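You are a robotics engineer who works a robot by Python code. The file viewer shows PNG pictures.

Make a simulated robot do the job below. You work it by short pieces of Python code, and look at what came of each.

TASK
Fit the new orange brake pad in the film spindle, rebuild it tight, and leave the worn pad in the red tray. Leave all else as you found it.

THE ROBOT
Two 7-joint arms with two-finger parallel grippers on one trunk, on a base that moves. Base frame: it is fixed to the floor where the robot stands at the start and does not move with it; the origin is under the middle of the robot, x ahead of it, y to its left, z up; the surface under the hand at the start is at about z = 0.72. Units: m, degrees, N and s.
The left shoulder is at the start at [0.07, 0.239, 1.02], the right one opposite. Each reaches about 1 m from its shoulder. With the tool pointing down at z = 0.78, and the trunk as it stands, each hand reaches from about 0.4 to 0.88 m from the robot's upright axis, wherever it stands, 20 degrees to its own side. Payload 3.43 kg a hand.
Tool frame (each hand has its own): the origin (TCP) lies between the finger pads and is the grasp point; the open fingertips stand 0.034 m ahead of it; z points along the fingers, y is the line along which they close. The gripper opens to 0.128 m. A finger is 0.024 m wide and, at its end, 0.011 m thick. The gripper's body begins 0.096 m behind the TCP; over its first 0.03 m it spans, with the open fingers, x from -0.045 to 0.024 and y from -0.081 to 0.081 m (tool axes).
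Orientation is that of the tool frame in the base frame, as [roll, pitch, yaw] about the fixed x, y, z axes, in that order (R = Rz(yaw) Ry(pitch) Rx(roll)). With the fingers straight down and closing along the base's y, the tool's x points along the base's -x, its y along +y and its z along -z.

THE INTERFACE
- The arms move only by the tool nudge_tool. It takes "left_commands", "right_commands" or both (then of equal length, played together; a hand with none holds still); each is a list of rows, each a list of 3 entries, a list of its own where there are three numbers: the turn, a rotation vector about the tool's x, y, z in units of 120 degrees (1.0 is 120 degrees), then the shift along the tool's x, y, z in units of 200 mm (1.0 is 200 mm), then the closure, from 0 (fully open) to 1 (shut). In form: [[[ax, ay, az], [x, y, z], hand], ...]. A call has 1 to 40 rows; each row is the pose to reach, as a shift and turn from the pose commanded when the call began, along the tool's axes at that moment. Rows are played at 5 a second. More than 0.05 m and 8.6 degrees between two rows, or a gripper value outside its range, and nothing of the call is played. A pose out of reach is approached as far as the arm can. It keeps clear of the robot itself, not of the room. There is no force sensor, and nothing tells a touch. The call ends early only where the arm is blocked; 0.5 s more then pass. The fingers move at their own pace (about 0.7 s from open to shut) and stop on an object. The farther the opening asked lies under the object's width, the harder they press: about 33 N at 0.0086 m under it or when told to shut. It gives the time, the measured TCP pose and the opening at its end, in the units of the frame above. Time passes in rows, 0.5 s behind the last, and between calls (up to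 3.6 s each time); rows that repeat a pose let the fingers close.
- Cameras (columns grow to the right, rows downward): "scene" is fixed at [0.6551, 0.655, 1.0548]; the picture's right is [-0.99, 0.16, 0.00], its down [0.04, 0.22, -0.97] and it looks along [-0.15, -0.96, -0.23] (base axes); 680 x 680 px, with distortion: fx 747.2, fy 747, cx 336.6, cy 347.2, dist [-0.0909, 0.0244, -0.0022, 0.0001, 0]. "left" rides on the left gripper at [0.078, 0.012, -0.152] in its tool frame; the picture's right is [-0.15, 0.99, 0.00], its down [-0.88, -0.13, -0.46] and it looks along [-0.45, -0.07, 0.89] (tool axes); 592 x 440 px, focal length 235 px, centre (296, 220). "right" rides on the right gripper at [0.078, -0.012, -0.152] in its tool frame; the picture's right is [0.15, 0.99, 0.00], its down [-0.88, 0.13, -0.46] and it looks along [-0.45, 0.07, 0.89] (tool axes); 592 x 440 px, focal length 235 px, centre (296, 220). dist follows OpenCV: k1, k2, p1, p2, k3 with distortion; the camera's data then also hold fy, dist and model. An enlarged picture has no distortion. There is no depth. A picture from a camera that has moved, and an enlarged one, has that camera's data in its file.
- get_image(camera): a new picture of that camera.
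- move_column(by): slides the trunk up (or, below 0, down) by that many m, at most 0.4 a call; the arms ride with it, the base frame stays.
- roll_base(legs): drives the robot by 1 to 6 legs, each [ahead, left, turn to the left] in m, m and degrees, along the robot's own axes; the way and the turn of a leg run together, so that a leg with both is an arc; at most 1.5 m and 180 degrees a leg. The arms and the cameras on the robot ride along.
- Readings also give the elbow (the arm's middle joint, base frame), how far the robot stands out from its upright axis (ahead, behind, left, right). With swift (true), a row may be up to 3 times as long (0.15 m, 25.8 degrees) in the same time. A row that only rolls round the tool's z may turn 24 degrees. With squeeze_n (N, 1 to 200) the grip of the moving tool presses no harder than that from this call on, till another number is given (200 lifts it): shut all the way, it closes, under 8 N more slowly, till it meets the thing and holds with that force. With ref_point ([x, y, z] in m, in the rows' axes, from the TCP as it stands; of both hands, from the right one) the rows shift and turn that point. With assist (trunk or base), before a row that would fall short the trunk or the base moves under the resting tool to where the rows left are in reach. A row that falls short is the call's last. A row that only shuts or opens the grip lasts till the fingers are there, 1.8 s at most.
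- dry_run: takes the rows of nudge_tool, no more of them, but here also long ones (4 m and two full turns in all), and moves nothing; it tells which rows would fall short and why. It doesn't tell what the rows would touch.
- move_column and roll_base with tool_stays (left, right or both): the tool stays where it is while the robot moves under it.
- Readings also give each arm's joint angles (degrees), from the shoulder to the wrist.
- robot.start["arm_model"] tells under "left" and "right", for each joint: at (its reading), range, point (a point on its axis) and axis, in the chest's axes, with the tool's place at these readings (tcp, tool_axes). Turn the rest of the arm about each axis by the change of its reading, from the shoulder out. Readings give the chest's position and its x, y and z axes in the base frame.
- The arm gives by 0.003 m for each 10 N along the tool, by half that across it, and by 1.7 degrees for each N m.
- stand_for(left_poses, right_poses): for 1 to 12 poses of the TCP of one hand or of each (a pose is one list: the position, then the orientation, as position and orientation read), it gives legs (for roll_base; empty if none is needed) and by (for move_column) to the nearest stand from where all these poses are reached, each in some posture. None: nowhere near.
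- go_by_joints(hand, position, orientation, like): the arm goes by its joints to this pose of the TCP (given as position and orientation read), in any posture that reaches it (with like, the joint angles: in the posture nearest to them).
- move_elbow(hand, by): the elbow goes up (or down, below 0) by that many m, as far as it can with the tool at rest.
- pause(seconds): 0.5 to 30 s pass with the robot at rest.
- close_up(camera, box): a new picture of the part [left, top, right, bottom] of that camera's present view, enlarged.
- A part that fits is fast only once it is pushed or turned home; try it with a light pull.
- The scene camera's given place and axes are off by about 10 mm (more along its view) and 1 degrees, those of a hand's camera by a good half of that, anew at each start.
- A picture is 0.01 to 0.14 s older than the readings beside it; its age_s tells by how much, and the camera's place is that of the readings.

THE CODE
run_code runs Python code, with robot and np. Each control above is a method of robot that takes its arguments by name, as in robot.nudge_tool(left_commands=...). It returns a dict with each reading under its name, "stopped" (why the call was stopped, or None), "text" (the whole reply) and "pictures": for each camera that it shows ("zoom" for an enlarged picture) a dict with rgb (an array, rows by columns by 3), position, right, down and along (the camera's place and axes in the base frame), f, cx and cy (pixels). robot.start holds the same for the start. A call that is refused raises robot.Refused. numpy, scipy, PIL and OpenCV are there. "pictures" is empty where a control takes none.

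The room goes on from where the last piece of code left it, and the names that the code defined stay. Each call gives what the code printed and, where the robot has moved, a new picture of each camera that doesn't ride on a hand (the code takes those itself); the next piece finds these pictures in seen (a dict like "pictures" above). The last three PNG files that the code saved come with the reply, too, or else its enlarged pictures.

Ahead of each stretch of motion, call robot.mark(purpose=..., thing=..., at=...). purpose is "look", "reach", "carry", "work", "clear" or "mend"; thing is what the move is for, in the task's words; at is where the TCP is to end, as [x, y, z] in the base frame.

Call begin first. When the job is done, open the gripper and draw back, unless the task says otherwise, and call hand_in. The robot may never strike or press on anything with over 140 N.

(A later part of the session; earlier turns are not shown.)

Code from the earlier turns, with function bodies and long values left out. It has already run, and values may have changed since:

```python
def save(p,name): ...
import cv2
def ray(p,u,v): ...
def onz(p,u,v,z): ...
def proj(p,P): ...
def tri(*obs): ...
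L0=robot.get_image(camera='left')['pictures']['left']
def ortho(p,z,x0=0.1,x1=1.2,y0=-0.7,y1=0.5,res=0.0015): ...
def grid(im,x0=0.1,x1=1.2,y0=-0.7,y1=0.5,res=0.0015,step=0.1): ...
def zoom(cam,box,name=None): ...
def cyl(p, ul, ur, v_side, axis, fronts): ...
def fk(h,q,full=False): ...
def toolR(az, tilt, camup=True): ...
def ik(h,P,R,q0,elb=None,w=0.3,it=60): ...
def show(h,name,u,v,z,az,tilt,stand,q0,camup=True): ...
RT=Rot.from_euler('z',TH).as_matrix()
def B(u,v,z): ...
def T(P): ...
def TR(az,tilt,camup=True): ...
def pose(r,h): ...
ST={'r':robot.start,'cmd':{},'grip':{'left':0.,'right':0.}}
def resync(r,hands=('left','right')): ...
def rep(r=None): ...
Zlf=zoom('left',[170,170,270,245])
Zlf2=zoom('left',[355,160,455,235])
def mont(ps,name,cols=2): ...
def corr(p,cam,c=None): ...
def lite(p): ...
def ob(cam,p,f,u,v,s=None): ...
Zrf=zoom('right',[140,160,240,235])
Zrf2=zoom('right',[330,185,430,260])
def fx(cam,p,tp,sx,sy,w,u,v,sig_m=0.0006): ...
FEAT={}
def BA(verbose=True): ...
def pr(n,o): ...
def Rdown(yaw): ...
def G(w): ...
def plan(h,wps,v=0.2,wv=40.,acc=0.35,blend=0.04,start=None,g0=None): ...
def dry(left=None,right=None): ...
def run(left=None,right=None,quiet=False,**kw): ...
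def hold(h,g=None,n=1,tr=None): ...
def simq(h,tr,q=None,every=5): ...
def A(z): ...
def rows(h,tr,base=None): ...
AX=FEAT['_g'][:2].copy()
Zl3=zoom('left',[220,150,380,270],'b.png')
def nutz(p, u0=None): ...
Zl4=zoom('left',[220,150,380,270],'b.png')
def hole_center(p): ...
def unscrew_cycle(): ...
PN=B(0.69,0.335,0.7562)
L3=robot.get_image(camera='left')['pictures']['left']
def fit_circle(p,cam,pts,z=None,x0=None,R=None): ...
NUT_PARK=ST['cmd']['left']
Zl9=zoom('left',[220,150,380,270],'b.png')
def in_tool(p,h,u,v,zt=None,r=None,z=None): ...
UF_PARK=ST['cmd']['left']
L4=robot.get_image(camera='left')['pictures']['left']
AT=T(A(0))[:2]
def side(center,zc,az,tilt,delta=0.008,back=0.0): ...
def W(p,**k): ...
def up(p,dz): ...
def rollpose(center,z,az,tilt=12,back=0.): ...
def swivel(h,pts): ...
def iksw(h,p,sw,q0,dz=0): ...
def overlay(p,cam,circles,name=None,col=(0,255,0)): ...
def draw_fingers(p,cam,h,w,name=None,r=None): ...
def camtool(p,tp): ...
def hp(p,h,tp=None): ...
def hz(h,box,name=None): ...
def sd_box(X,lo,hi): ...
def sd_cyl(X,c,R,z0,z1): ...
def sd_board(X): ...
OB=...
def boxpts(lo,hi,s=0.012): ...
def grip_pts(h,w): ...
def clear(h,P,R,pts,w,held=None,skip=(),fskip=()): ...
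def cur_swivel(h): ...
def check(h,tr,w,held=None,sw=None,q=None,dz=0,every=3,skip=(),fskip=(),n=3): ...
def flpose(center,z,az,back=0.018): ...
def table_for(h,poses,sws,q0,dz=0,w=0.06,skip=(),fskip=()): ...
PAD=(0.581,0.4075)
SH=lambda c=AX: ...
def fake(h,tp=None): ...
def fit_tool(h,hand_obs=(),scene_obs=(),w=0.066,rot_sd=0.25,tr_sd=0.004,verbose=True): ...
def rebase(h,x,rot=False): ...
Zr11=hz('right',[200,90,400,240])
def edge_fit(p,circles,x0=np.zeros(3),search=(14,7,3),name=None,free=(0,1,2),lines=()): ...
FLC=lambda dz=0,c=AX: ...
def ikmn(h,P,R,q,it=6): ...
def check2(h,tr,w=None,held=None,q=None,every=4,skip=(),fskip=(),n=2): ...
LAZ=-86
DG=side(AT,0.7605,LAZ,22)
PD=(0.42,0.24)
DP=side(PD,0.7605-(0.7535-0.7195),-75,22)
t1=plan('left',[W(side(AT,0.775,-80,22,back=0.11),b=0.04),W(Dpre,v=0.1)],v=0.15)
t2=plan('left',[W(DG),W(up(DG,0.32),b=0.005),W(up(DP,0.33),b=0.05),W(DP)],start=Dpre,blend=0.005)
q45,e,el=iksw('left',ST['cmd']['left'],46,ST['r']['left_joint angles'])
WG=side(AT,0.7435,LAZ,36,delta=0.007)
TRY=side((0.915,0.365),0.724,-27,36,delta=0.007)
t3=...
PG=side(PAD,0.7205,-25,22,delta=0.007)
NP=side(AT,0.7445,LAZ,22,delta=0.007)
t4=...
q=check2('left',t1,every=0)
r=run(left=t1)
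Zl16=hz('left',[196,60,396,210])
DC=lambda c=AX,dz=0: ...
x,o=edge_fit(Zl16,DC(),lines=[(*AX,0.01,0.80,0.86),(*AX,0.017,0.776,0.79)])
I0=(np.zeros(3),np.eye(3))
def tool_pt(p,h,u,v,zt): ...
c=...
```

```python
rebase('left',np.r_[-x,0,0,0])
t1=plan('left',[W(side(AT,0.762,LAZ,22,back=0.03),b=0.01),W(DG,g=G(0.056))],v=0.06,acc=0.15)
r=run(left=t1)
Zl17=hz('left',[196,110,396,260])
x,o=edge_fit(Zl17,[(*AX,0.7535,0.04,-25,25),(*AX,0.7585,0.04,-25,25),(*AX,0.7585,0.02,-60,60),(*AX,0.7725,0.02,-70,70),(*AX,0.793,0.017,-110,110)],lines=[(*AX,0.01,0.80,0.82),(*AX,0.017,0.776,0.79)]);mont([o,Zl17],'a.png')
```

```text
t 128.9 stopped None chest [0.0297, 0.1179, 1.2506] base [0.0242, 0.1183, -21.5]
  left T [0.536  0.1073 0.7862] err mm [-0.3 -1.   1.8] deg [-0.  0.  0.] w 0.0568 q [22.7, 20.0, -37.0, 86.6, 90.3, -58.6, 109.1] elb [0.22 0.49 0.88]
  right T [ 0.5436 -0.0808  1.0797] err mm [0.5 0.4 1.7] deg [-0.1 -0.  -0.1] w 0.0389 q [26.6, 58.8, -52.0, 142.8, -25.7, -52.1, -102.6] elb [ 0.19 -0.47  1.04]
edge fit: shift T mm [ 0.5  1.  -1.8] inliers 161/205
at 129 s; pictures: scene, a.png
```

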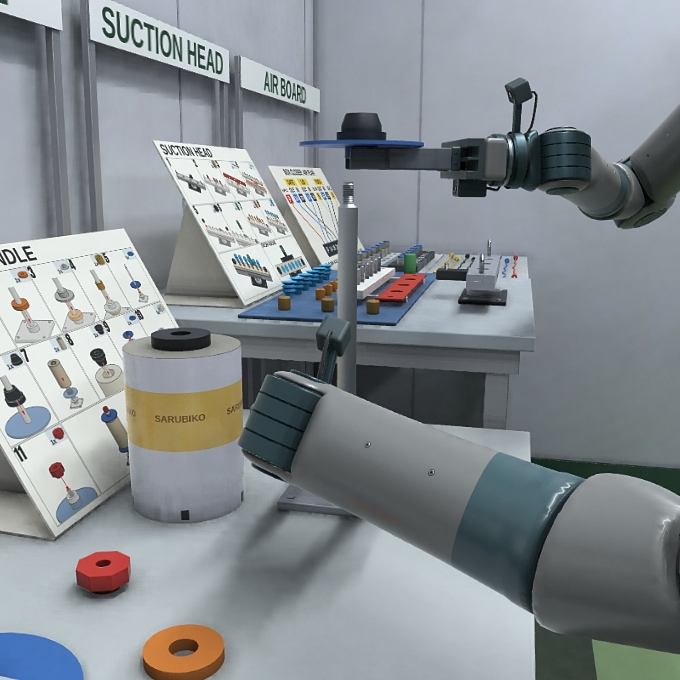

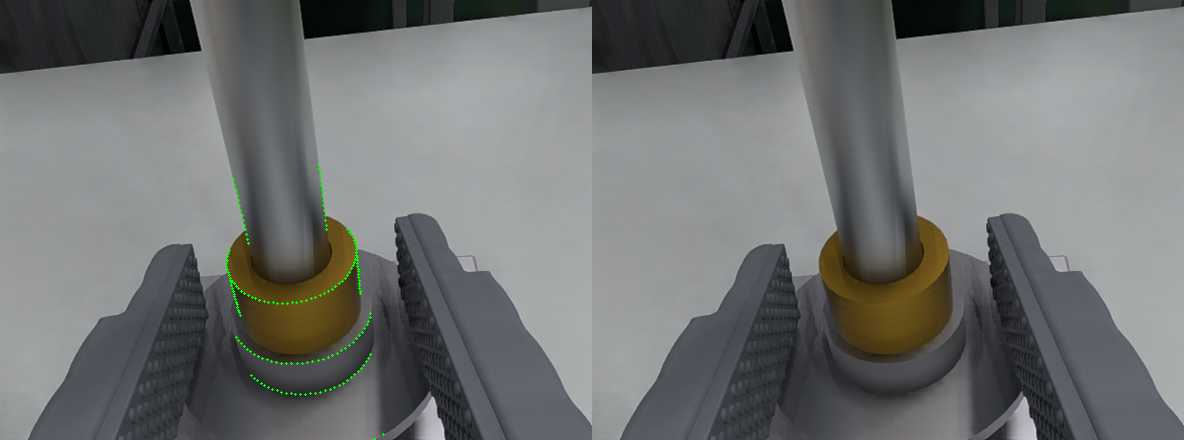

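```python
rebase('left',np.r_[-x*[1,1,0.7],0,0,0])
t1=[(DG[0],DG[1],G(0.05))];t1+=hold('left',1.0,1,t1)
r=run(left=t1);DISC_ON=ST['cmd']['left']
Zl18=hz('left',[196,110,396,260])
DCG=lambda dz=0,c=AX:dict(circles=[(*c,0.7585+dz,0.02,-60,60),(*c,0.7725+dz,0.02,-70,70),(*c,0.793+dz,0.017,-110,110)],lines=[(*c,0.017,0.776+dz,0.79+dz)])
x,o1=edge_fit(Zl18,**DCG())
robot.mark(purpose='carry',thing='steel brake disc with the brass spacer',at=DP[0].tolist())
t1=plan('left',[W(up(DG,0.318),v=0.075)],v=0.15,acc=0.15)
r=run(left=t1);print('swivel',cur_swivel('left'))
Zl19=hz('left',[196,110,396,260]);x,o2=edge_fit(Zl19,**DCG(0.318))
mont([o1,o2,Zl18,Zl19],'a.png')
Zs24=zoom('scene',[285,110,415,240],'b.png')
R4=hp(robot.get_image(camera='right')['pictures']['right'],'right');save(R4,'c.png')
```

```text
t 129.9 stopped None chest [0.0284, 0.1166, 1.2503] base [0.0241, 0.1183, -21.5]
  left T [0.5365 0.1097 0.7868] err mm [0.2 1.4 2.4] deg [ 0. -0. -0.] w 0.0397 q [22.6, 20.1, -36.9, 86.6, 90.6, -58.7, 108.8] elb [0.22 0.49 0.88]
  right T [ 0.5434 -0.0811  1.0796] err mm [0.3 0.1 1.6] deg [-0.  -0.  -0.1] w 0.0389 q [26.6, 58.8, -52.0, 142.7, -25.7, -52.0, -102.6] elb [ 0.19 -0.47  1.04]
edge fit: shift T mm [ 0.5 -0.6 -2. ] inliers 136/151
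t 135.3 stopped None chest [0.0321, 0.1162, 1.2504] base [0.0242, 0.1183, -21.5]
  left T [0.5365 0.1093 1.105 ] err mm [0.2 1.1 2.6] deg [ 0.3  0.  -0.2] w 0.0397 q [45.0, 24.9, -33.5, 114.1, 87.9, -69.2, 154.9] elb [0.34 0.53 0.99]
  right T [ 0.5438 -0.0807  1.0796] err mm [0.7 0.4 1.6] deg [-0.1 -0.  -0.2] w 0.0389 q [26.5, 58.9, -52.0, 142.9, -25.8, -52.1, -102.6] elb [ 0.19 -0.47  1.04]
swivel 50.03909406373219
edge fit: shift T mm [ 0.4 -0.7 -2.2] inliers 145/151
at 135 s; pictures: scene, a.png, b.png, c.png
```

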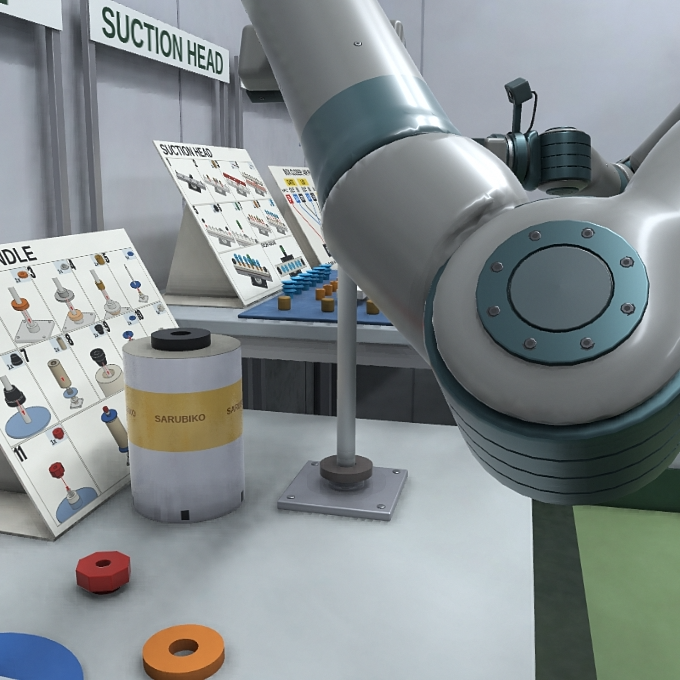

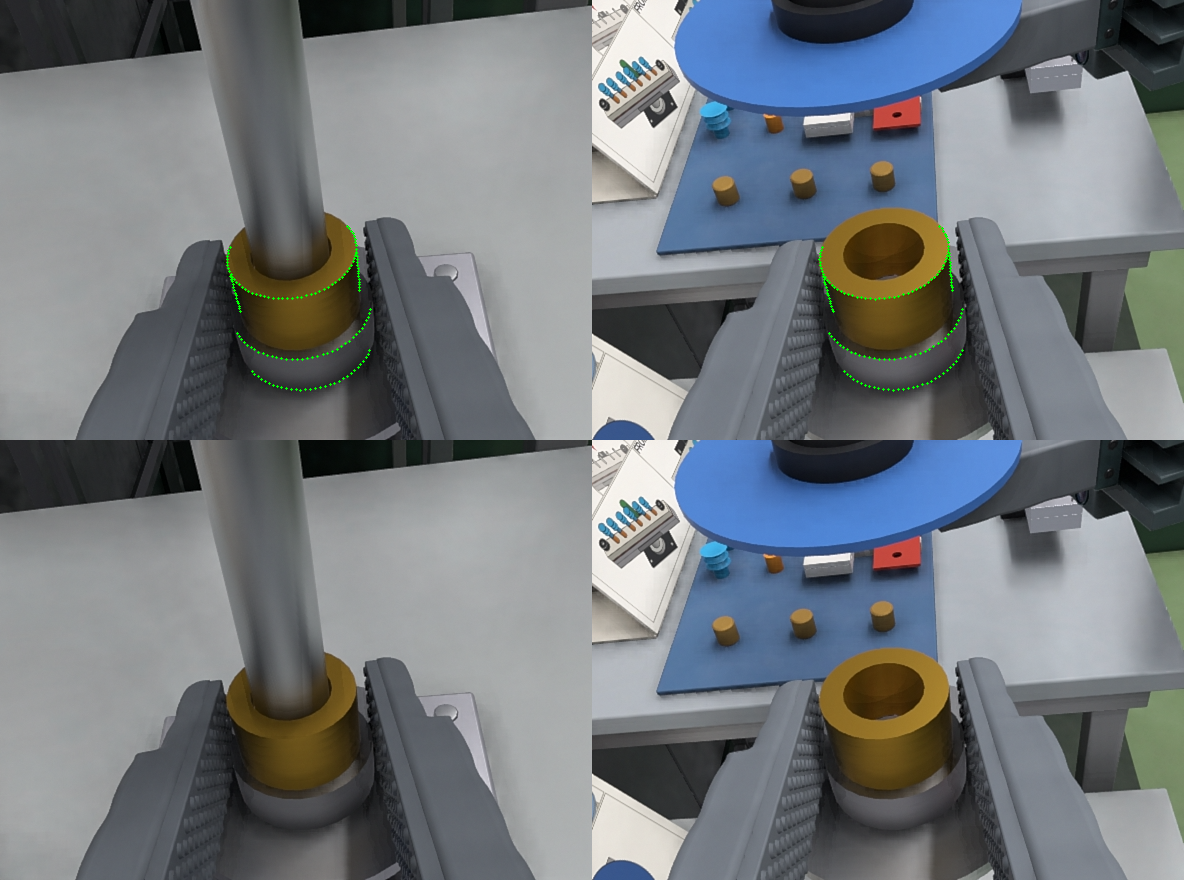

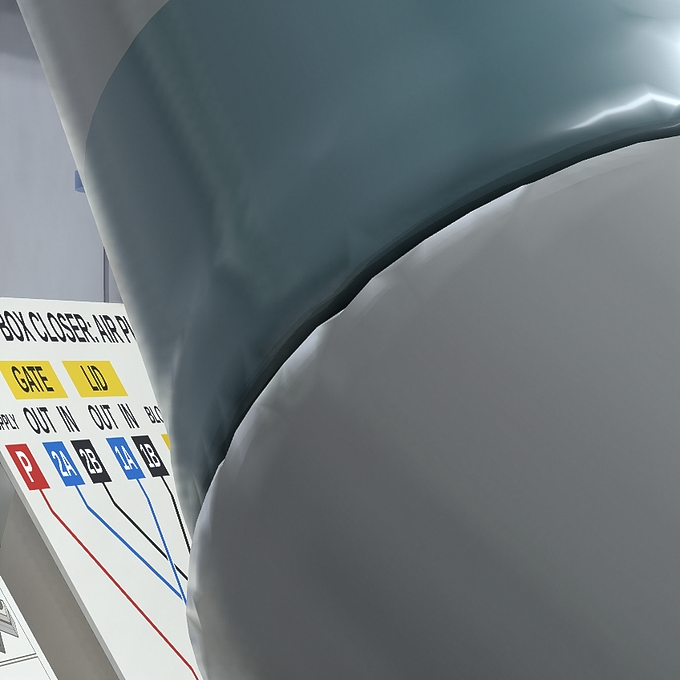

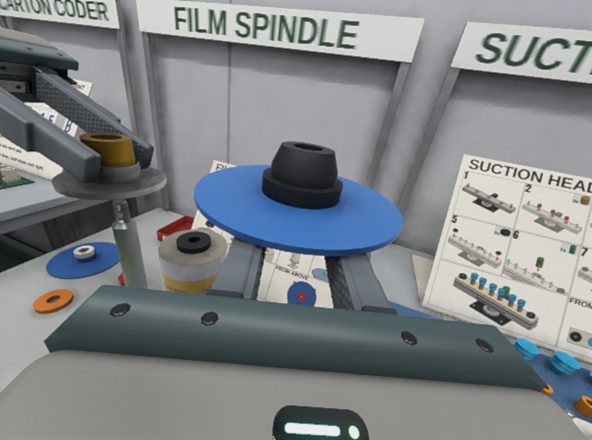

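```python
DISC_TOP=ST['cmd']['left'];Zr_disc=hz('right',[40,120,200,240],'c.png')
t1=plan('left',[W(up(DP,0.345),b=0.07),W(up(DP,0.025),b=0.005),W(up(DP,-0.0015),v=0.03)],v=0.18,acc=0.2)
DH=[(0.04,-0.033,-0.028,np.array([-0.007,0,0.018]))]
check2('left',t1,0.04,every=0);dry(left=t1)
t1+=hold('left',None,1,t1)
r=run(left=t1);print('swivel',cur_swivel('left'))
Zl20=hz('left',[196,110,396,260])
Sn=robot.get_image(camera='scene')['pictures']['scene'];uv=proj(corr(Sn,'scene'),B(*PD,0.74))[0];print(uv)
Zs25=zoom('scene',[uv[0]-65,uv[1]-65,uv[0]+65,uv[1]+65],'b.png')
mont([Zl19,Zl20],'a.png')
```

```text
worst: finger/table 0.005 body/table 0.022 finger/shaft 0.024 upper/itemsL 0.041 wrist/table 0.047 fore/itemsL 0.055
every row is in reach
t 140.0 stopped None chest [0.0298, 0.1185, 1.2511] base [0.0242, 0.1183, -21.5]
  left T [0.4146 0.2583 0.7526] err mm [-0.4 -0.1  3.7] deg [ 0.2  0.1 -0.1] w 0.0397 q [-3.6, 35.4, -22.6, 104.4, 95.3, -51.1, 103.4] elb [0.05 0.6  0.89]
  right T [ 0.5435 -0.0802  1.0799] err mm [0.5 1.  1.9] deg [-0.2 -0.1 -0. ] w 0.0389 q [26.6, 58.8, -52.0, 142.6, -25.8, -52.0, -102.6] elb [ 0.19 -0.47  1.04]
swivel 36.02275672766689
[436.0763 552.9714]
at 140 s; pictures: scene, c.png, b.png, a.png
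```

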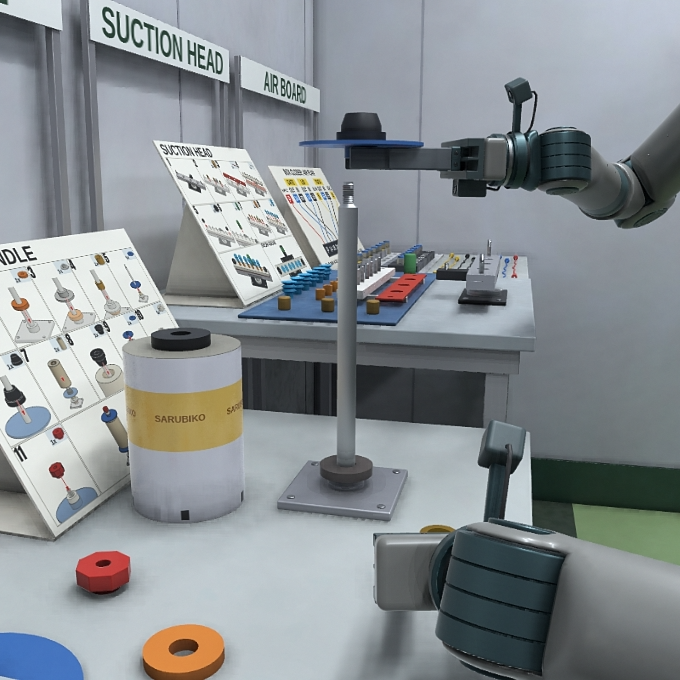

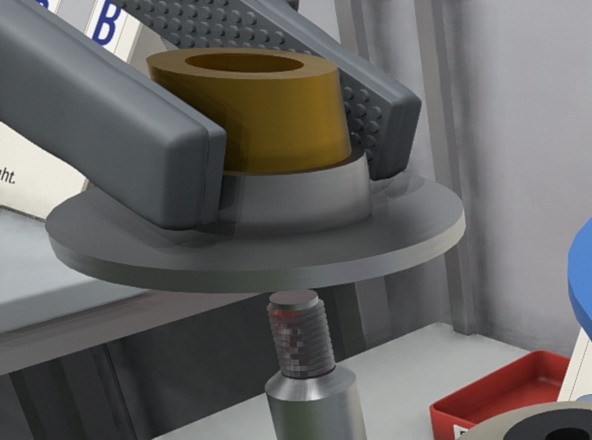

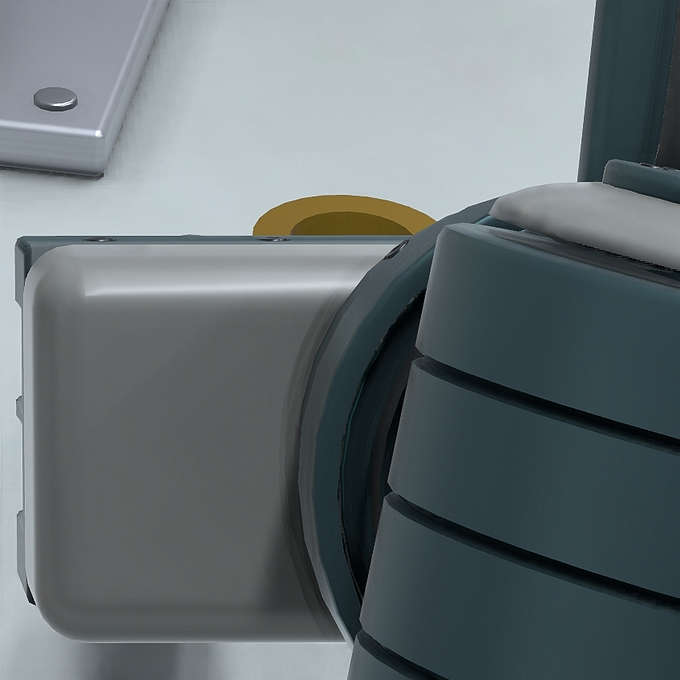

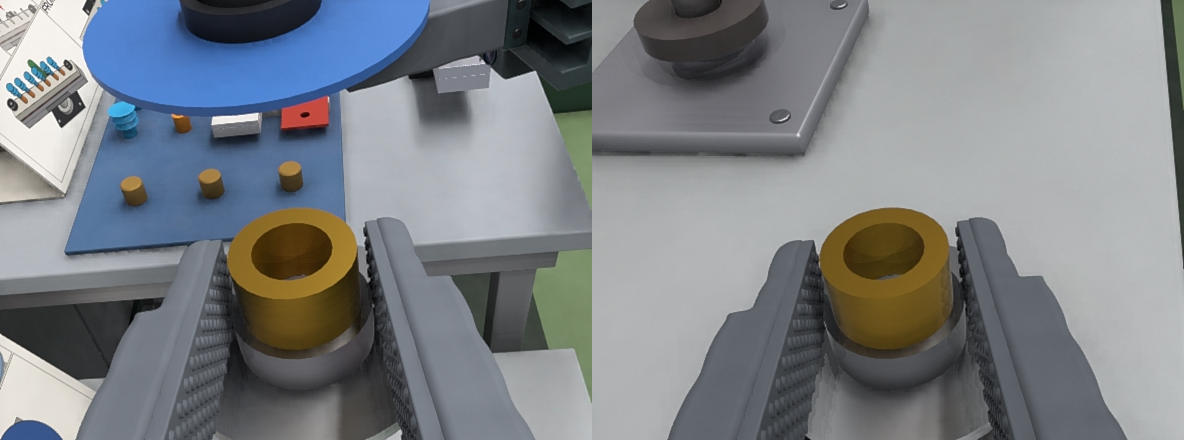

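```python
robot.mark(purpose='clear',thing='steel brake disc with the brass spacer',at=side(PD,0.80,-75,24,back=0.03)[0].tolist())
r=run(left=hold('left',G(0.058),1),quiet=True);DISC_PARK=ST['cmd']['left'];Zl21=hz('left',[196,110,396,260])
WG=side(AT,0.743,LAZ,36,delta=0.0075);Wpre=side(AT,0.765,LAZ,36,delta=0.0075,back=0.035)
robot.mark(purpose='reach',thing='worn brake pad',at=WG[0].tolist())
OB['disc']=lambda X:np.minimum(sd_cyl(X,PD,0.04,0.72,0.7245),sd_cyl(X,PD,0.02,0.72,0.7595))
t1=plan('left',[W(side(PD,0.785,-75,23,back=0.015),v=0.1,b=0.02),W(side(AT,0.79,LAZ,33,back=0.085),g=G(0.078),b=0.03),W(Wpre,v=0.08)],v=0.15,acc=0.25)
check2('left',t1,every=3);dry(left=t1)
r=run(left=t1);print('swivel',cur_swivel('left'))
Zl22=hz('left',[196,110,396,260])
PC=lambda z,c=AX:dict(circles=[(*c,z,0.02875,-60,60),(*c,z+0.01,0.02875,-140,140)])
x,o=edge_fit(Zl22,**PC(0.7435),lines=[(*AX,0.01,0.76,0.80)]);mont([o,Zl21],'a.png')
```

```text
0 [0.415 0.259 0.753]   -3   35  -23  104   95  -51  103  sw 36 [0.05 0.6  0.89] finger/disc 0.005 finger/table 0.010
 3 [0.416 0.268 0.806]   -2   40  -22  112   93  -52  113  sw 34 [0.06 0.63 0.91] finger/disc 0.022 fore/benchL 0.057
 6 [0.486 0.22  0.815]   15   34  -31  104   86  -61  121  sw 42 [0.16 0.59 0.91] finger/disc 0.042 fore/benchL 0.060
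 9 [0.532 0.168 0.809]   25   27  -37   95   81  -66  123  sw 46 [0.23 0.54 0.91] finger/roll 0.046 finger/plate 0.048
12 [0.534 0.137 0.795]   26   23  -40   94   77  -65  125  sw 48 [0.24 0.52 0.9 ] finger/shaft 0.031 finger/plate 0.033
 worst: finger/disc 0.005 finger/table 0.010 body/table 0.026 finger/shaft 0.031 finger/plate 0.033 body/roll 0.043
every row is in reach
t 143.9 stopped None chest [0.0306, 0.118, 1.2499] base [0.0242, 0.1183, -21.5]
  left T [0.5368 0.1385 0.7964] err mm [2.5 1.4 1.7] deg [-0.   0.2  0.2] w 0.0774 q [26.2, 23.7, -39.1, 94.7, 76.6, -65.3, 125.6] elb [0.24 0.52 0.91]
  right T [ 0.5436 -0.0808  1.0797] err mm [0.5 0.4 1.7] deg [-0.1 -0.  -0.1] w 0.0389 q [26.6, 58.9, -52.0, 142.8, -25.7, -52.1, -102.6] elb [ 0.19 -0.47  1.04]
swivel 48.13041658436746
edge fit: shift T mm [-1.4  0.1  1.2] inliers 113/130
at 144 s; pictures: scene, a.png
```

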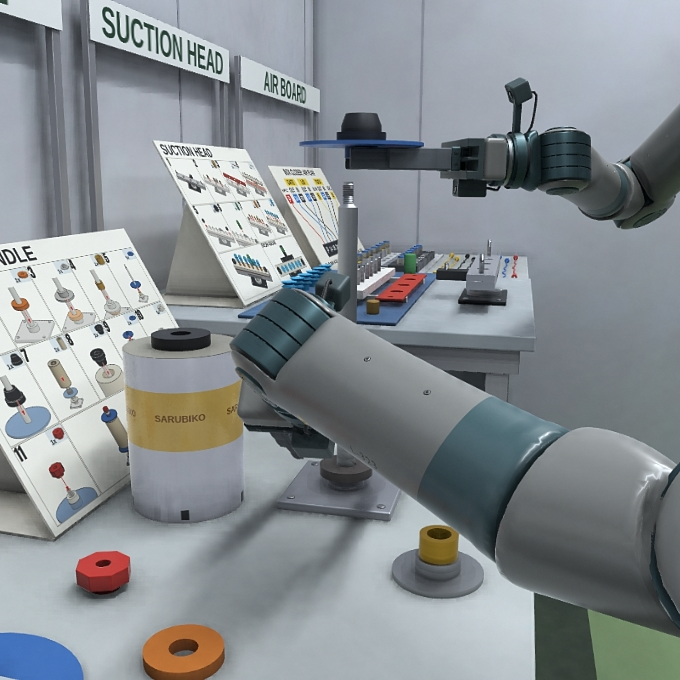

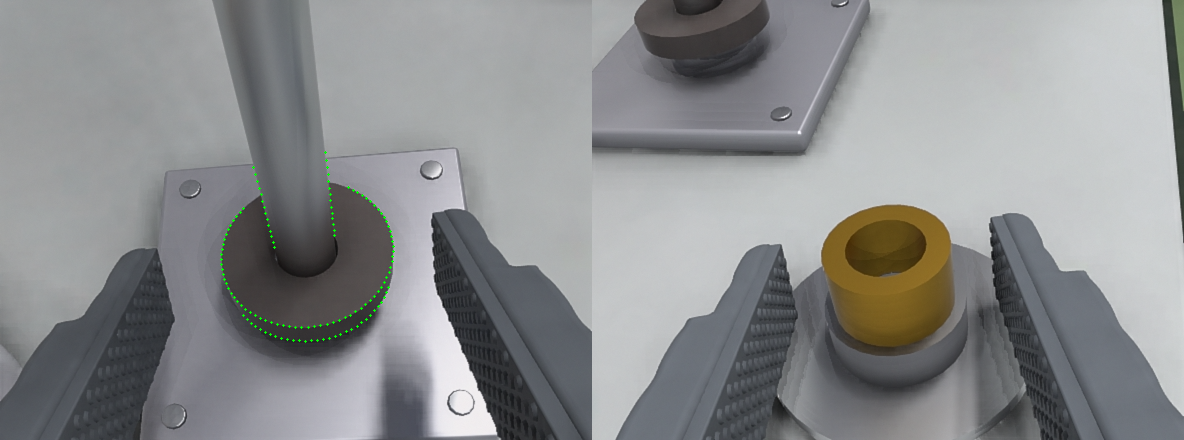

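```python
g_=FEAT['_g']
def rivet(f):
    a=np.radians(g_[7]+{'rA':45,'rB':135,'rC':-135,'rD':-45}[f]);return np.array([g_[0]+g_[6]*np.cos(a),g_[1]+g_[6]*np.sin(a),g_[5]])
print([T(rivet(f)) for f in('rA','rB','rC','rD')])
x=fit_tool('left',[(Zl22,rivet('rD'),190,188),(Zl22,rivet('rC'),431,169),(Zl22,rivet('rB'),461,402),(Zl22,rivet('rA'),174,415)])
rebase('left',np.r_[B(0.0014,0.0005,0.001),0,0,0])
t1=plan('left',[W(WG,g=G(0.072))],v=0.06,acc=0.15)
r=run(left=t1)
Zl23=hz('left',[196,130,396,280])
x,o=edge_fit(Zl23,[(*AX,0.7435,0.029,-35,35),(*AX,0.7535,0.029,-60,60),(*AX,0.7535,0.029,110,150),(*AX,0.7535,0.029,-150,-110)],lines=[(*AX,0.01,0.76,0.78)]);mont([o,Zl23],'a.png')
Zs26=zoom('scene',[290,410,400,520],'b.png')
```

```text
[array([0.585 , 0.1377, 0.7301]), array([0.4892, 0.1366, 0.7301]), array([0.4903, 0.0408, 0.7301]), array([0.5861, 0.0419, 0.7301])]
shift T mm [ 1.2  0.4 -1. ] turn deg [0.06 0.07 0.11] res [ 0.   0.4  0.3  0.  -0.1 -0.7 -0.3  0.4]
t 145.5 stopped None chest [0.0305, 0.1179, 1.2499] base [0.0242, 0.1183, -21.5]
  left T [0.5355 0.1021 0.7738] err mm [-1.3 -0.   1.1] deg [ 0.4  0.1 -0.1] w 0.0725 q [26.0, 19.7, -41.1, 91.3, 73.3, -63.3, 125.0] elb [0.24 0.49 0.89]
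  right T [ 0.5436 -0.0808  1.0798] err mm [0.5 0.4 1.8] deg [-0.  -0.  -0.1] w 0.0389 q [26.6, 58.8, -52.0, 142.8, -25.7, -52.1, -102.6] elb [ 0.19 -0.47  1.04]
edge fit: shift T mm [1.4 0.1 0.7] inliers 79/99
at 146 s; pictures: scene, a.png, b.png
```

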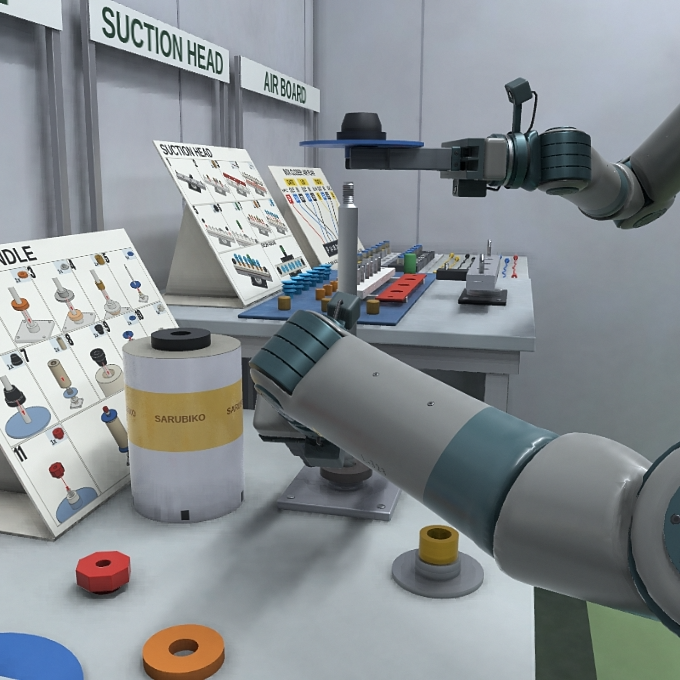

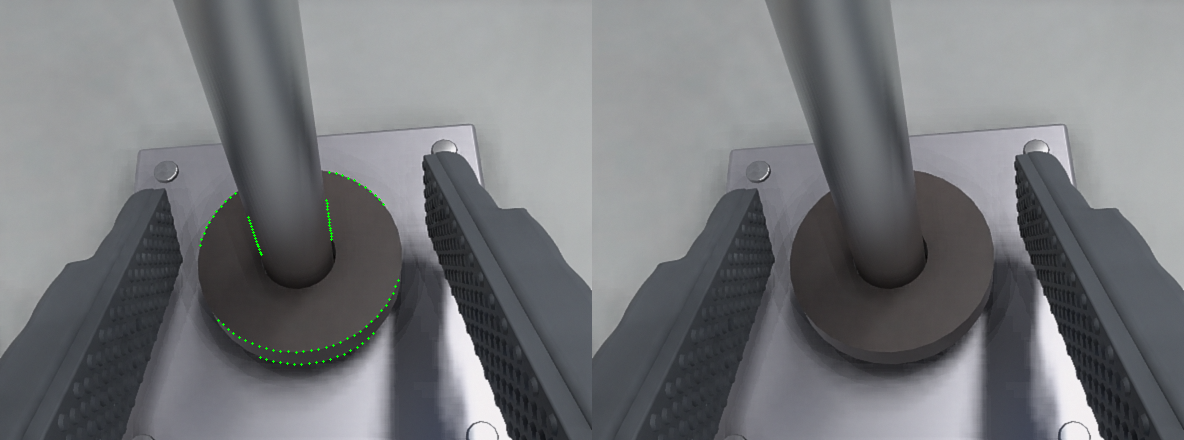

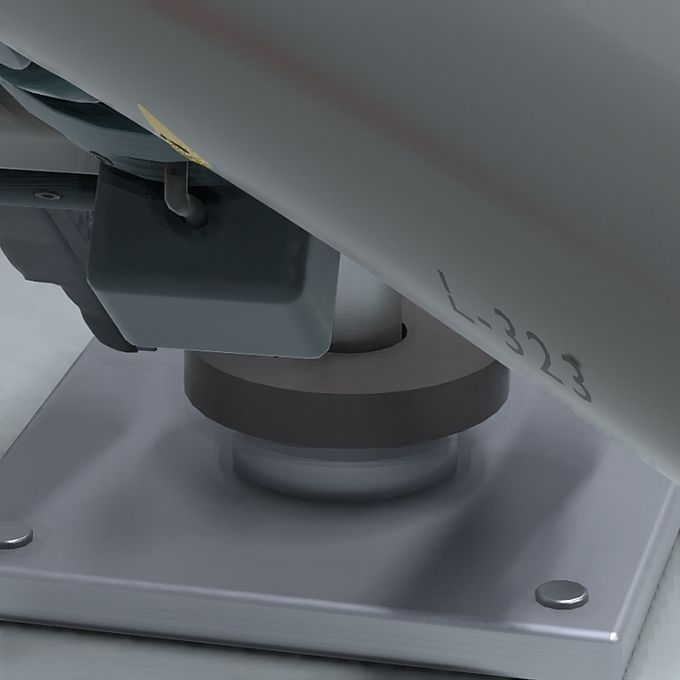

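```python
rebase('left',np.r_[-x*[1,1,0],0,0,0])
t1=[(WG[0],WG[1],G(0.066))];t1+=hold('left',1.0,1,t1)
r=run(left=t1);Zl24=hz('left',[196,130,396,280],'a.png')
TRY=side((0.905,0.365),0.7245,-27,36,delta=0.0075)
PH=[(0.029,-0.0295,-0.0195,RT.T@(A(0)+[0,0,WG[0][2]]-WG[0])@(RT.T@WG[1]))]
t1=plan('left',[W(up(WG,0.335),v=0.085,b=0.008),W(side((0.60,0.22),1.075,-68,36),b=0.06),W(side((0.76,0.365),0.93,-35,36),b=0.08),W(up(TRY,0.075))],v=0.2,acc=0.25)
print(len(t1));check2('left',t1,0.058,PH,every=5,fskip=('shaft',));dry(left=t1)
t2=plan('left',[W(TRY)],v=0.05,start=t1[-1][:2]);dry(left=t1+t2[-2:])
```

```text
t 146.6 stopped None chest [0.0305, 0.1178, 1.2499] base [0.0242, 0.1183, -21.5]
  left T [0.5387 0.1033 0.7745] err mm [1.9 1.1 1.8] deg [ 0.2 -0.1  0.1] w 0.0566 q [26.2, 19.6, -41.0, 90.8, 73.6, -63.3, 124.5] elb [0.25 0.49 0.89]
  right T [ 0.5436 -0.0809  1.0796] err mm [0.5 0.3 1.6] deg [-0.1 -0.  -0.1] w 0.0389 q [26.6, 58.9, -52.0, 142.8, -25.7, -52.1, -102.6] elb [ 0.19 -0.47  1.04]
38
 0 [0.537 0.102 0.778]   26   19  -41   91   74  -63  125  sw 51 [0.25 0.49 0.89] finger/plate 0.017 held/plate 0.017
 5 [0.537 0.102 0.858]   30   21  -40  100   73  -69  136  sw 51 [0.27 0.5  0.91] body/roll 0.035 finger/roll 0.053
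10 [0.537 0.102 0.942]   36   21  -38  107   74  -74  146  sw 51 [0.3  0.5  0.94] finger/roll 0.063 upper/benchL 0.065
15 [0.537 0.102 1.026]   43   21  -36  111   77  -80  155  sw 51 [0.34 0.5  0.97] body/shaft 0.082 held/rflange 0.082
20 [0.539 0.108 1.107]   51   20  -34  113   81  -84  163  sw 52 [0.38 0.5  1.02] held/rflange 0.068 finger/rflange 0.077
25 [0.627 0.26  1.075]   44   33  -25  110   74  -79  165  sw 50 [0.32 0.59 1.01] upper/itemsL 0.046 fore/itemsL 0.060
30 [0.75 0.36 0.96]   38   30  -23   91   56  -63  165  sw 51 [0.3  0.57 0.98] upper/itemsL 0.043 fore/itemsL 0.057
35 [0.879 0.371 0.842]   49   17  -25   49   56  -43  146  sw 58 [0.37 0.48 1.  ] finger/board 0.037 finger/tray 0.053
37 [0.893 0.371 0.829]   51   14  -25   40   58  -40  141  sw 60 [0.39 0.46 1.01] finger/board 0.037 finger/tray 0.039
 worst: finger/plate 0.017 held/plate 0.017 body/roll 0.027 finger/table 0.029 held/table 0.029 finger/board 0.037
every row is in reach
left hand would fall short: row 40 (row 40: the arm is stretched; short by 0.004 m and 0.0 degrees; the last pose is in reach with the trunk moved by -0.05 m; with assist the robot looks for a place from which the rows are in reach)
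at 147 s; pictures: scene, a.png
```

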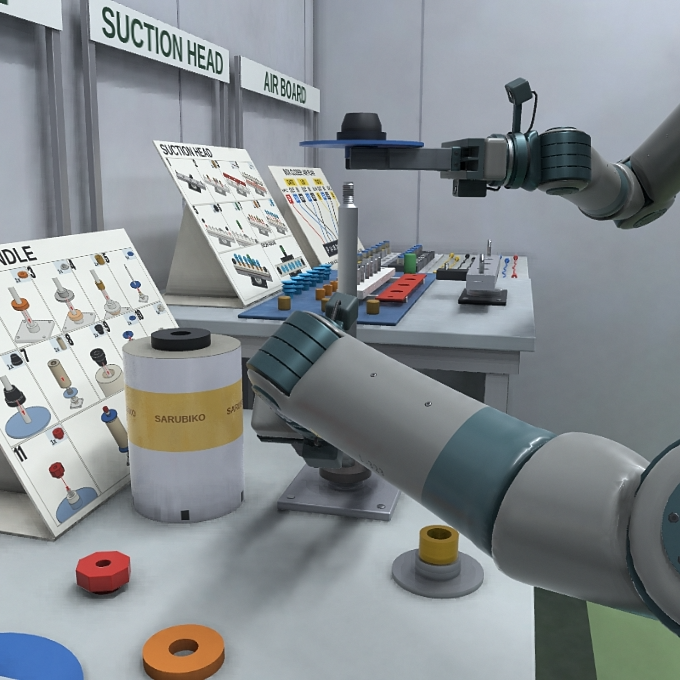

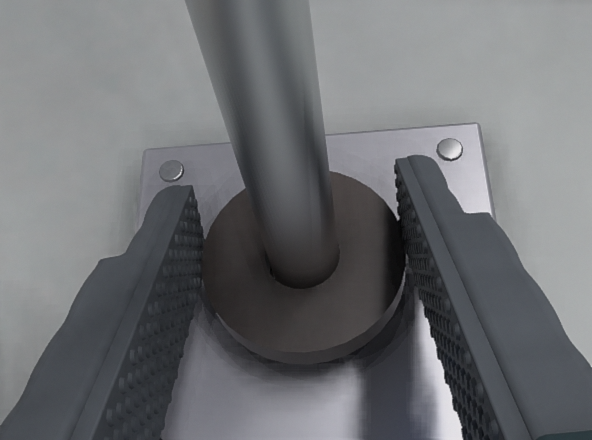

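```python
TAZ=-23
TRY=side((0.902,0.365),0.7245,TAZ,36,delta=0.0075)
robot.mark(purpose='carry',thing='worn brake pad to the red tray',at=TRY[0].tolist())
t1=plan('left',[W(up(WG,0.335),v=0.085,b=0.008),W(side((0.60,0.22),1.075,-70,36),b=0.06),W(side((0.76,0.36),0.93,-40,36),b=0.08),W(up(TRY,0.075))],v=0.2,acc=0.25)
check2('left',t1,0.058,PH,every=0,fskip=('shaft',))
t2=plan('left',[W(TRY)],v=0.05,start=t1[-1][:2]);dry(left=t1+t2[-2:])
r=run(left=t1);print('swivel',cur_swivel('left'))
Zl25=hz('left',[166,110,426,305])
def draw_rect(p,u0,u1,v0,v1,zs):
    im=np.ascontiguousarray(np.asarray(p['rgb']).copy())
    for z in zs:
        uv=proj(p,[B(u0,v0,z),B(u1,v0,z),B(u1,v1,z),B(u0,v1,z)]);cv2.polylines(im,[np.round(uv).astype(np.int32)],True,(0,255,0),1)
    return im
mont([draw_rect(Zl25,0.845,0.985,0.295,0.432,[0.76]),Zl25],'a.png')
L6=hp(robot.get_image(camera='left')['pictures']['left'],'left');save(L6,'b.png')
```

```text
worst: finger/plate 0.017 held/plate 0.017 body/roll 0.027 finger/table 0.029 held/table 0.029 finger/board 0.034
every row is in reach
t 155.5 stopped None chest [0.0308, 0.1177, 1.2508] base [0.0242, 0.1183, -21.5]
  left T [0.8919 0.37   0.8313] err mm [ 1.8 -0.   2.1] deg [-0.1  0.   0.1] w 0.0566 q [48.3, 14.9, -24.1, 47.7, 49.2, -40.3, 152.9] elb [0.38 0.46 1.  ]
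  right T [ 0.5436 -0.0807  1.0797] err mm [0.6 0.5 1.7] deg [ 0.   0.  -0.1] w 0.0389 q [27.5, 59.3, -53.3, 142.9, -26.4, -52.5, -101.7] elb [ 0.19 -0.47  1.05]
swivel 60.178627408225374
at 155 s; pictures: scene, a.png, b.png
```

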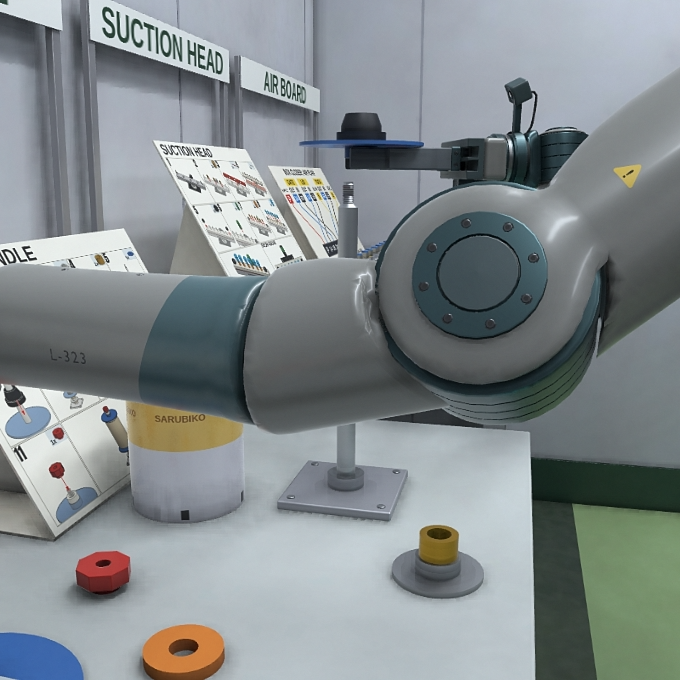

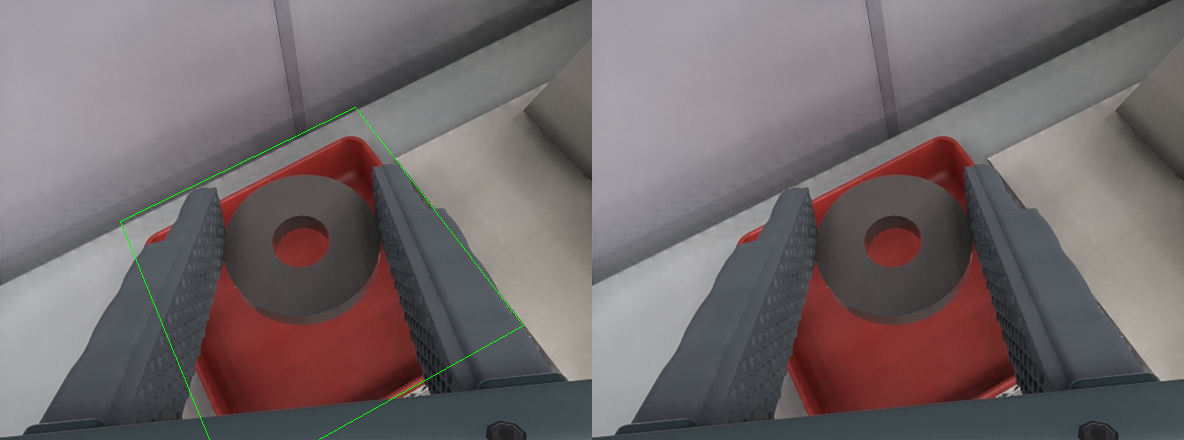

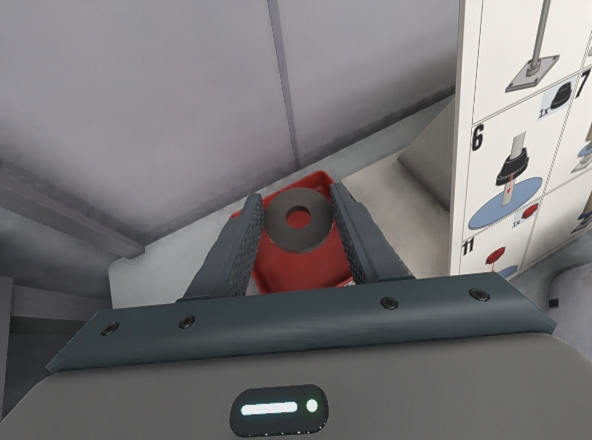

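```python
def crop(p,box,s):
    q=dict(p);x0,y0,x1,y1=box
    q['rgb']=cv2.resize(np.asarray(p['rgb'])[y0:y1,x0:x1],None,fx=s,fy=s,interpolation=cv2.INTER_CUBIC)
    q['f']=p['f']*s;q['cx']=(p['cx']-x0+0.5)*s-0.5;q['cy']=(p['cy']-y0+0.5)*s-0.5;return q
c3=crop(hp(L3,'left',(PN+[0,0,0.004],NUT_PARK[1])),(15,230,205,360),3);c4=crop(hp(L4,'left',UF_PARK),(0,90,140,300),2)
c0=crop(corr(L0,'left'),(225,230,335,305),5)
TB=(0.85,0.965,0.305,0.425)
mont([draw_rect(p,*TB,[0.75,0.72]) for p in (c3,c4,c0,Zr_disc,Zr11,Zl25)],'a.png')
```

```text
at 155 s; pictures: a.png
```

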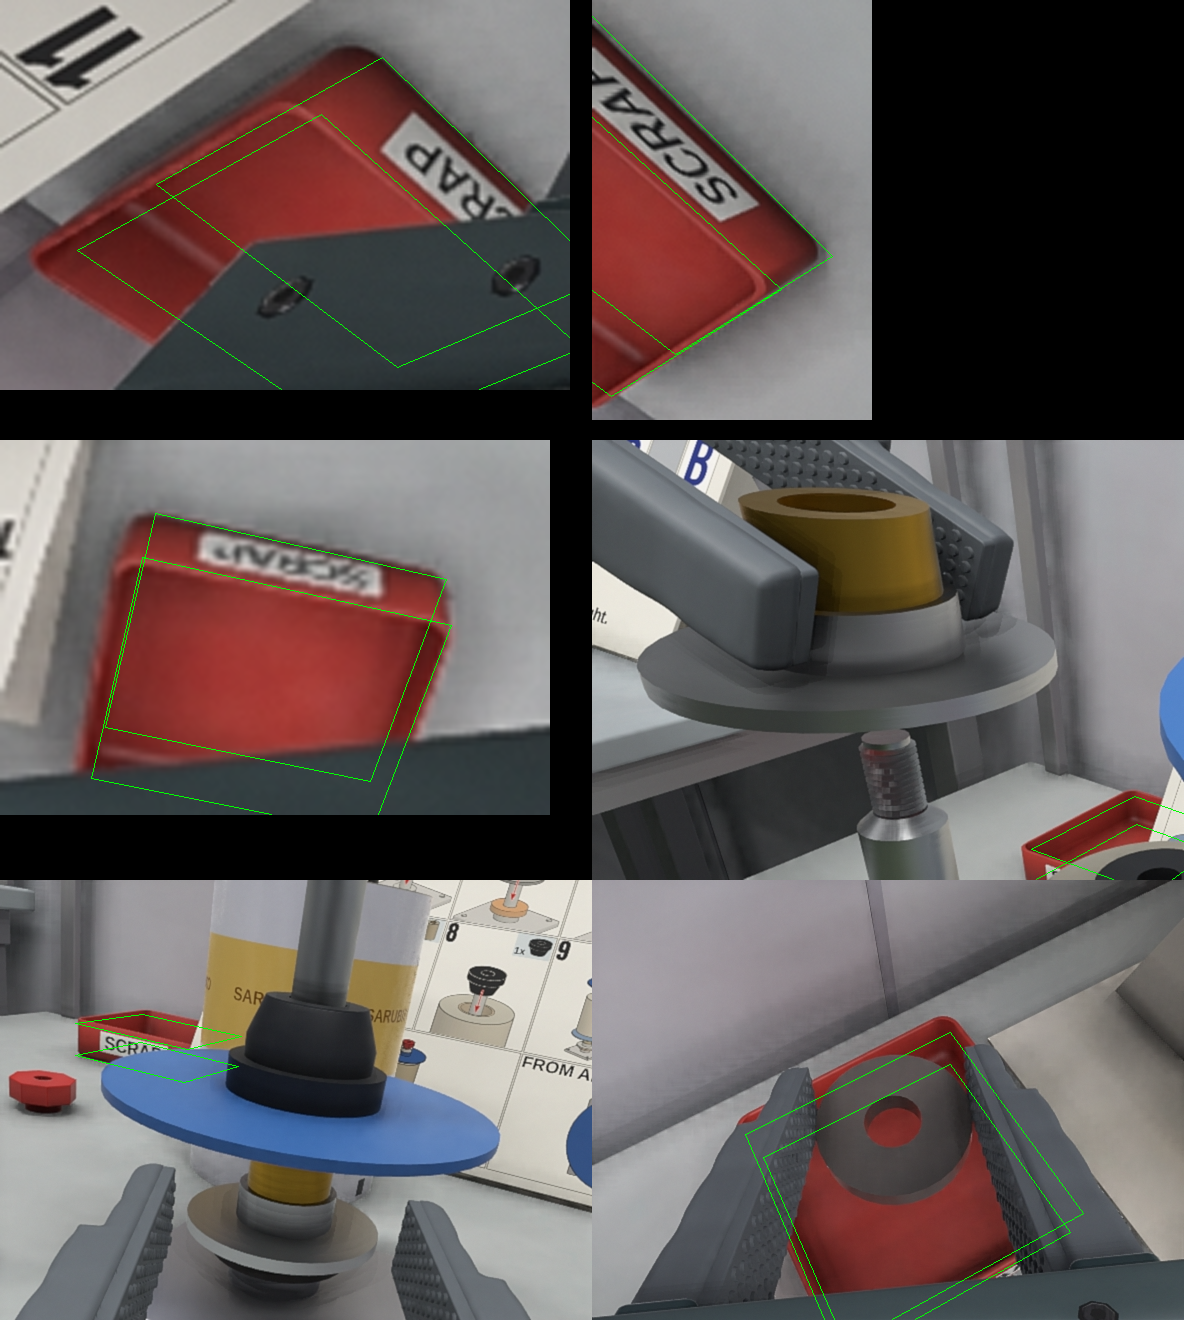

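```python
OB['tray']=lambda X:np.maximum(sd_box(X,[0.85,0.298,0.7],[0.975,0.425,0.755]),-sd_box(X,[0.854,0.302,0.6],[0.971,0.421,0.9]))
for u,az,tilt in [(0.902,-23,36),(0.912,-20,36),(0.912,-15,36),(0.92,-15,36),(0.905,-20,42)]:
    p=side((u,0.362),0.725,az,tilt,delta=0.0075)
    tt=plan('left',[W(up(p,0.05)),W(p)],v=0.06)
    print(u,az,tilt);q=check2('left',tt,0.068,PH,every=0,skip=('table',));print('  ',np.round(q));dry(left=tt)
```

```text
0.902 -23 36
 worst: finger/tray -0.002 held/tray 0.019 finger/board 0.029 body/board 0.039 body/tray 0.048 held/board 0.051
   [ 53.   8. -20.  22.  66. -29. 125.]
every row is in reach
0.912 -20 36
 worst: finger/tray -0.002 held/tray 0.028 finger/board 0.029 body/board 0.030 body/tray 0.043 held/board 0.051
   [ 58.   6. -16.  10.  69. -25. 117.]
every row is in reach
0.912 -15 36
 worst: finger/tray -0.001 body/board 0.025 finger/board 0.028 held/tray 0.028 body/tray 0.046 held/board 0.051
   [ 52.   7. -23.  24.  51. -24. 146.]
every row is in reach
0.92 -15 36
 worst: finger/tray -0.001 body/board 0.021 held/tray 0.022 finger/board 0.028 body/tray 0.041 held/board 0.051
   [ 58.   4. -17.   9.  64. -20. 126.]
every row is in reach
0.905 -20 42
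 worst: finger/tray -0.001 held/tray 0.025 finger/board 0.028 body/board 0.030 held/board 0.050 body/tray 0.051
   [ 58.   6. -21.  14.  57. -30. 134.]
every row is in reach
at 155 s; pictures: scene
```

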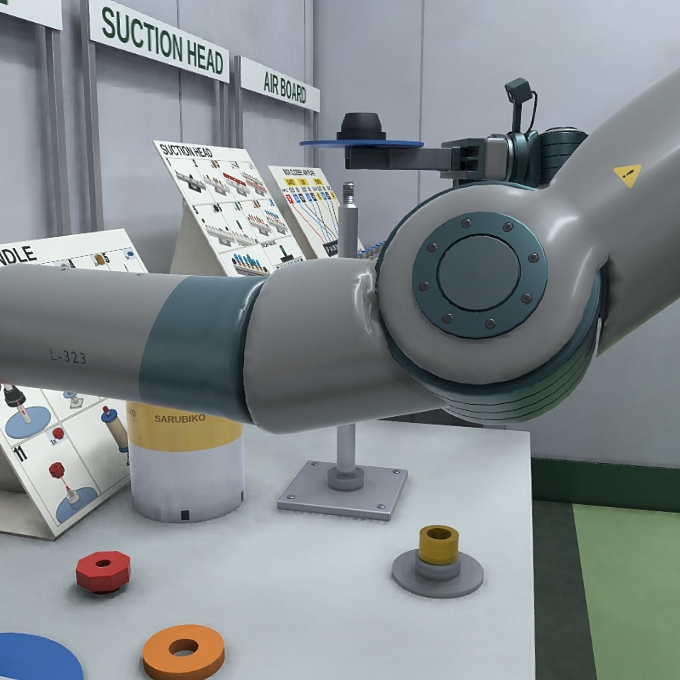

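```python
def grip_pts(h,w):
    s=1 if h=='left' else -1;f=[]
    for y in(-1,1):
        for lo,hi in[([-0.012,w/2,-0.003],[0.012,w/2+0.013,0.034]),([-0.0125,w/2,-0.085],[0.0125,w/2+0.02,-0.003]),([-0.015,w/2,-0.096],[0.015,w/2+0.022,-0.085])]:
            p=boxpts(lo,hi,0.005);p[:,1]*=y;f.append(p)
    hw=max(0.081,w/2+0.025)
    body=[boxpts([-0.026,-hw,-0.135],[0.026,hw,-0.096]),boxpts([-0.047,-0.03,-0.14],[-0.024,0.03,-0.096]),boxpts([0.03,s*0.012-0.018,-0.185],[0.097,s*0.012+0.018,-0.14])]
    return np.concatenate(f),np.concatenate(body)
F_,Bd_=grip_pts('left',0.068);r=ST['r'];C=np.array(r['chest position']);Ac=np.array(r['chest axes']).T
Sh=C+Ac@fk('left',r['left_joint angles'],True)[2][1];out=[]
for u in np.arange(0.895,0.93,0.005):
  for v in np.arange(0.345,0.375,0.004):
    for az in(-5,-10,-15,-20,-25):
      for tilt in(36,40):
        P,R=side((u,v),0.725,az,tilt,delta=0.0075);d=np.linalg.norm(P-0.236*R[:,2]-Sh)
        cf=OB['tray'](T(P)+F_@(RT.T@R).T).min();cb=sd_board(T(P)+Bd_@(RT.T@R).T).min()
        out.append((round(min(cf,cb-0.008),4),round(cf,4),round(cb,3),round(d,3),round(u,3),round(v,3),az,tilt))
for lim in(0.755,0.76,0.8):
    print(lim);[print('  ',np.array(o)) for o in sorted([o for o in out if o[3]<=lim],reverse=True)[:4]]
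```

```text
0.755
   [  0.0044   0.0044   0.025    0.751    0.9      0.357  -10.      40.    ]
   [  0.0044   0.0044   0.021    0.755    0.905    0.357  -10.      40.    ]
   [  0.0039   0.0039   0.024    0.751    0.905    0.357  -10.      36.    ]
   [ 0.0034  0.0034  0.025   0.744   0.895   0.361  -5.     40.    ]
0.76
   [  0.0044   0.0044   0.025    0.751    0.9      0.357  -10.      40.    ]
   [  0.0044   0.0044   0.021    0.755    0.905    0.357  -10.      40.    ]
   [  0.0044   0.0044   0.018    0.76     0.91     0.357  -10.      40.    ]
   [  0.0042   0.0042   0.02     0.756    0.91     0.357  -10.      36.    ]
0.8
   [  0.0044   0.0044   0.025    0.751    0.9      0.357  -10.      40.    ]
   [  0.0044   0.0044   0.021    0.755    0.905    0.357  -10.      40.    ]
   [  0.0044   0.0044   0.018    0.76     0.91     0.357  -10.      40.    ]
   [  0.0044   0.0044   0.014    0.764    0.915    0.357  -10.      40.    ]
at 155 s; pictures: none, as the robot has not moved
```

```python
Zl25b=hz('left',[206,150,386,310])
mont([draw_rect(Zl25b,0.85,0.975,0.298,0.425,[0.755]),Zl25b],'a.png')
TRY=side((0.905,0.358),0.7255,-13,39,delta=0.0075)
tt=plan('left',[W(up(TRY,0.045),b=0.015),W(TRY,v=0.045)],v=0.08,acc=0.15)
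q=check2('left',tt,0.064,PH,every=2,skip=('table',));dry(left=tt)
```

```text
0 [0.89  0.369 0.827]   49   14  -24   45   48  -39  153  sw 61 [0.38 0.46 1.  ] finger/board 0.032 finger/tray 0.042
 2 [0.893 0.363 0.806]   49   11  -24   43   36  -37  166  sw 62 [0.38 0.44 0.99] finger/tray 0.020 held/tray 0.023
 4 [0.894 0.361 0.785]   49    9  -24   39   33  -34  168  sw 63 [0.38 0.43 1.  ] finger/tray 0.009 held/tray 0.024
 6 [0.894 0.361 0.767]   50    8  -24   34   36  -31  165  sw 63 [0.39 0.42 1.  ] finger/tray 0.007 held/tray 0.024
 8 [0.894 0.361 0.756]   51    8  -24   30   38  -28  162  sw 64 [0.39 0.41 1.  ] finger/tray 0.005 held/tray 0.024
 worst: finger/tray 0.005 held/tray 0.023 body/board 0.024 finger/board 0.027 held/board 0.047 body/tray 0.054
every row is in reach
at 155 s; pictures: scene, a.png
```

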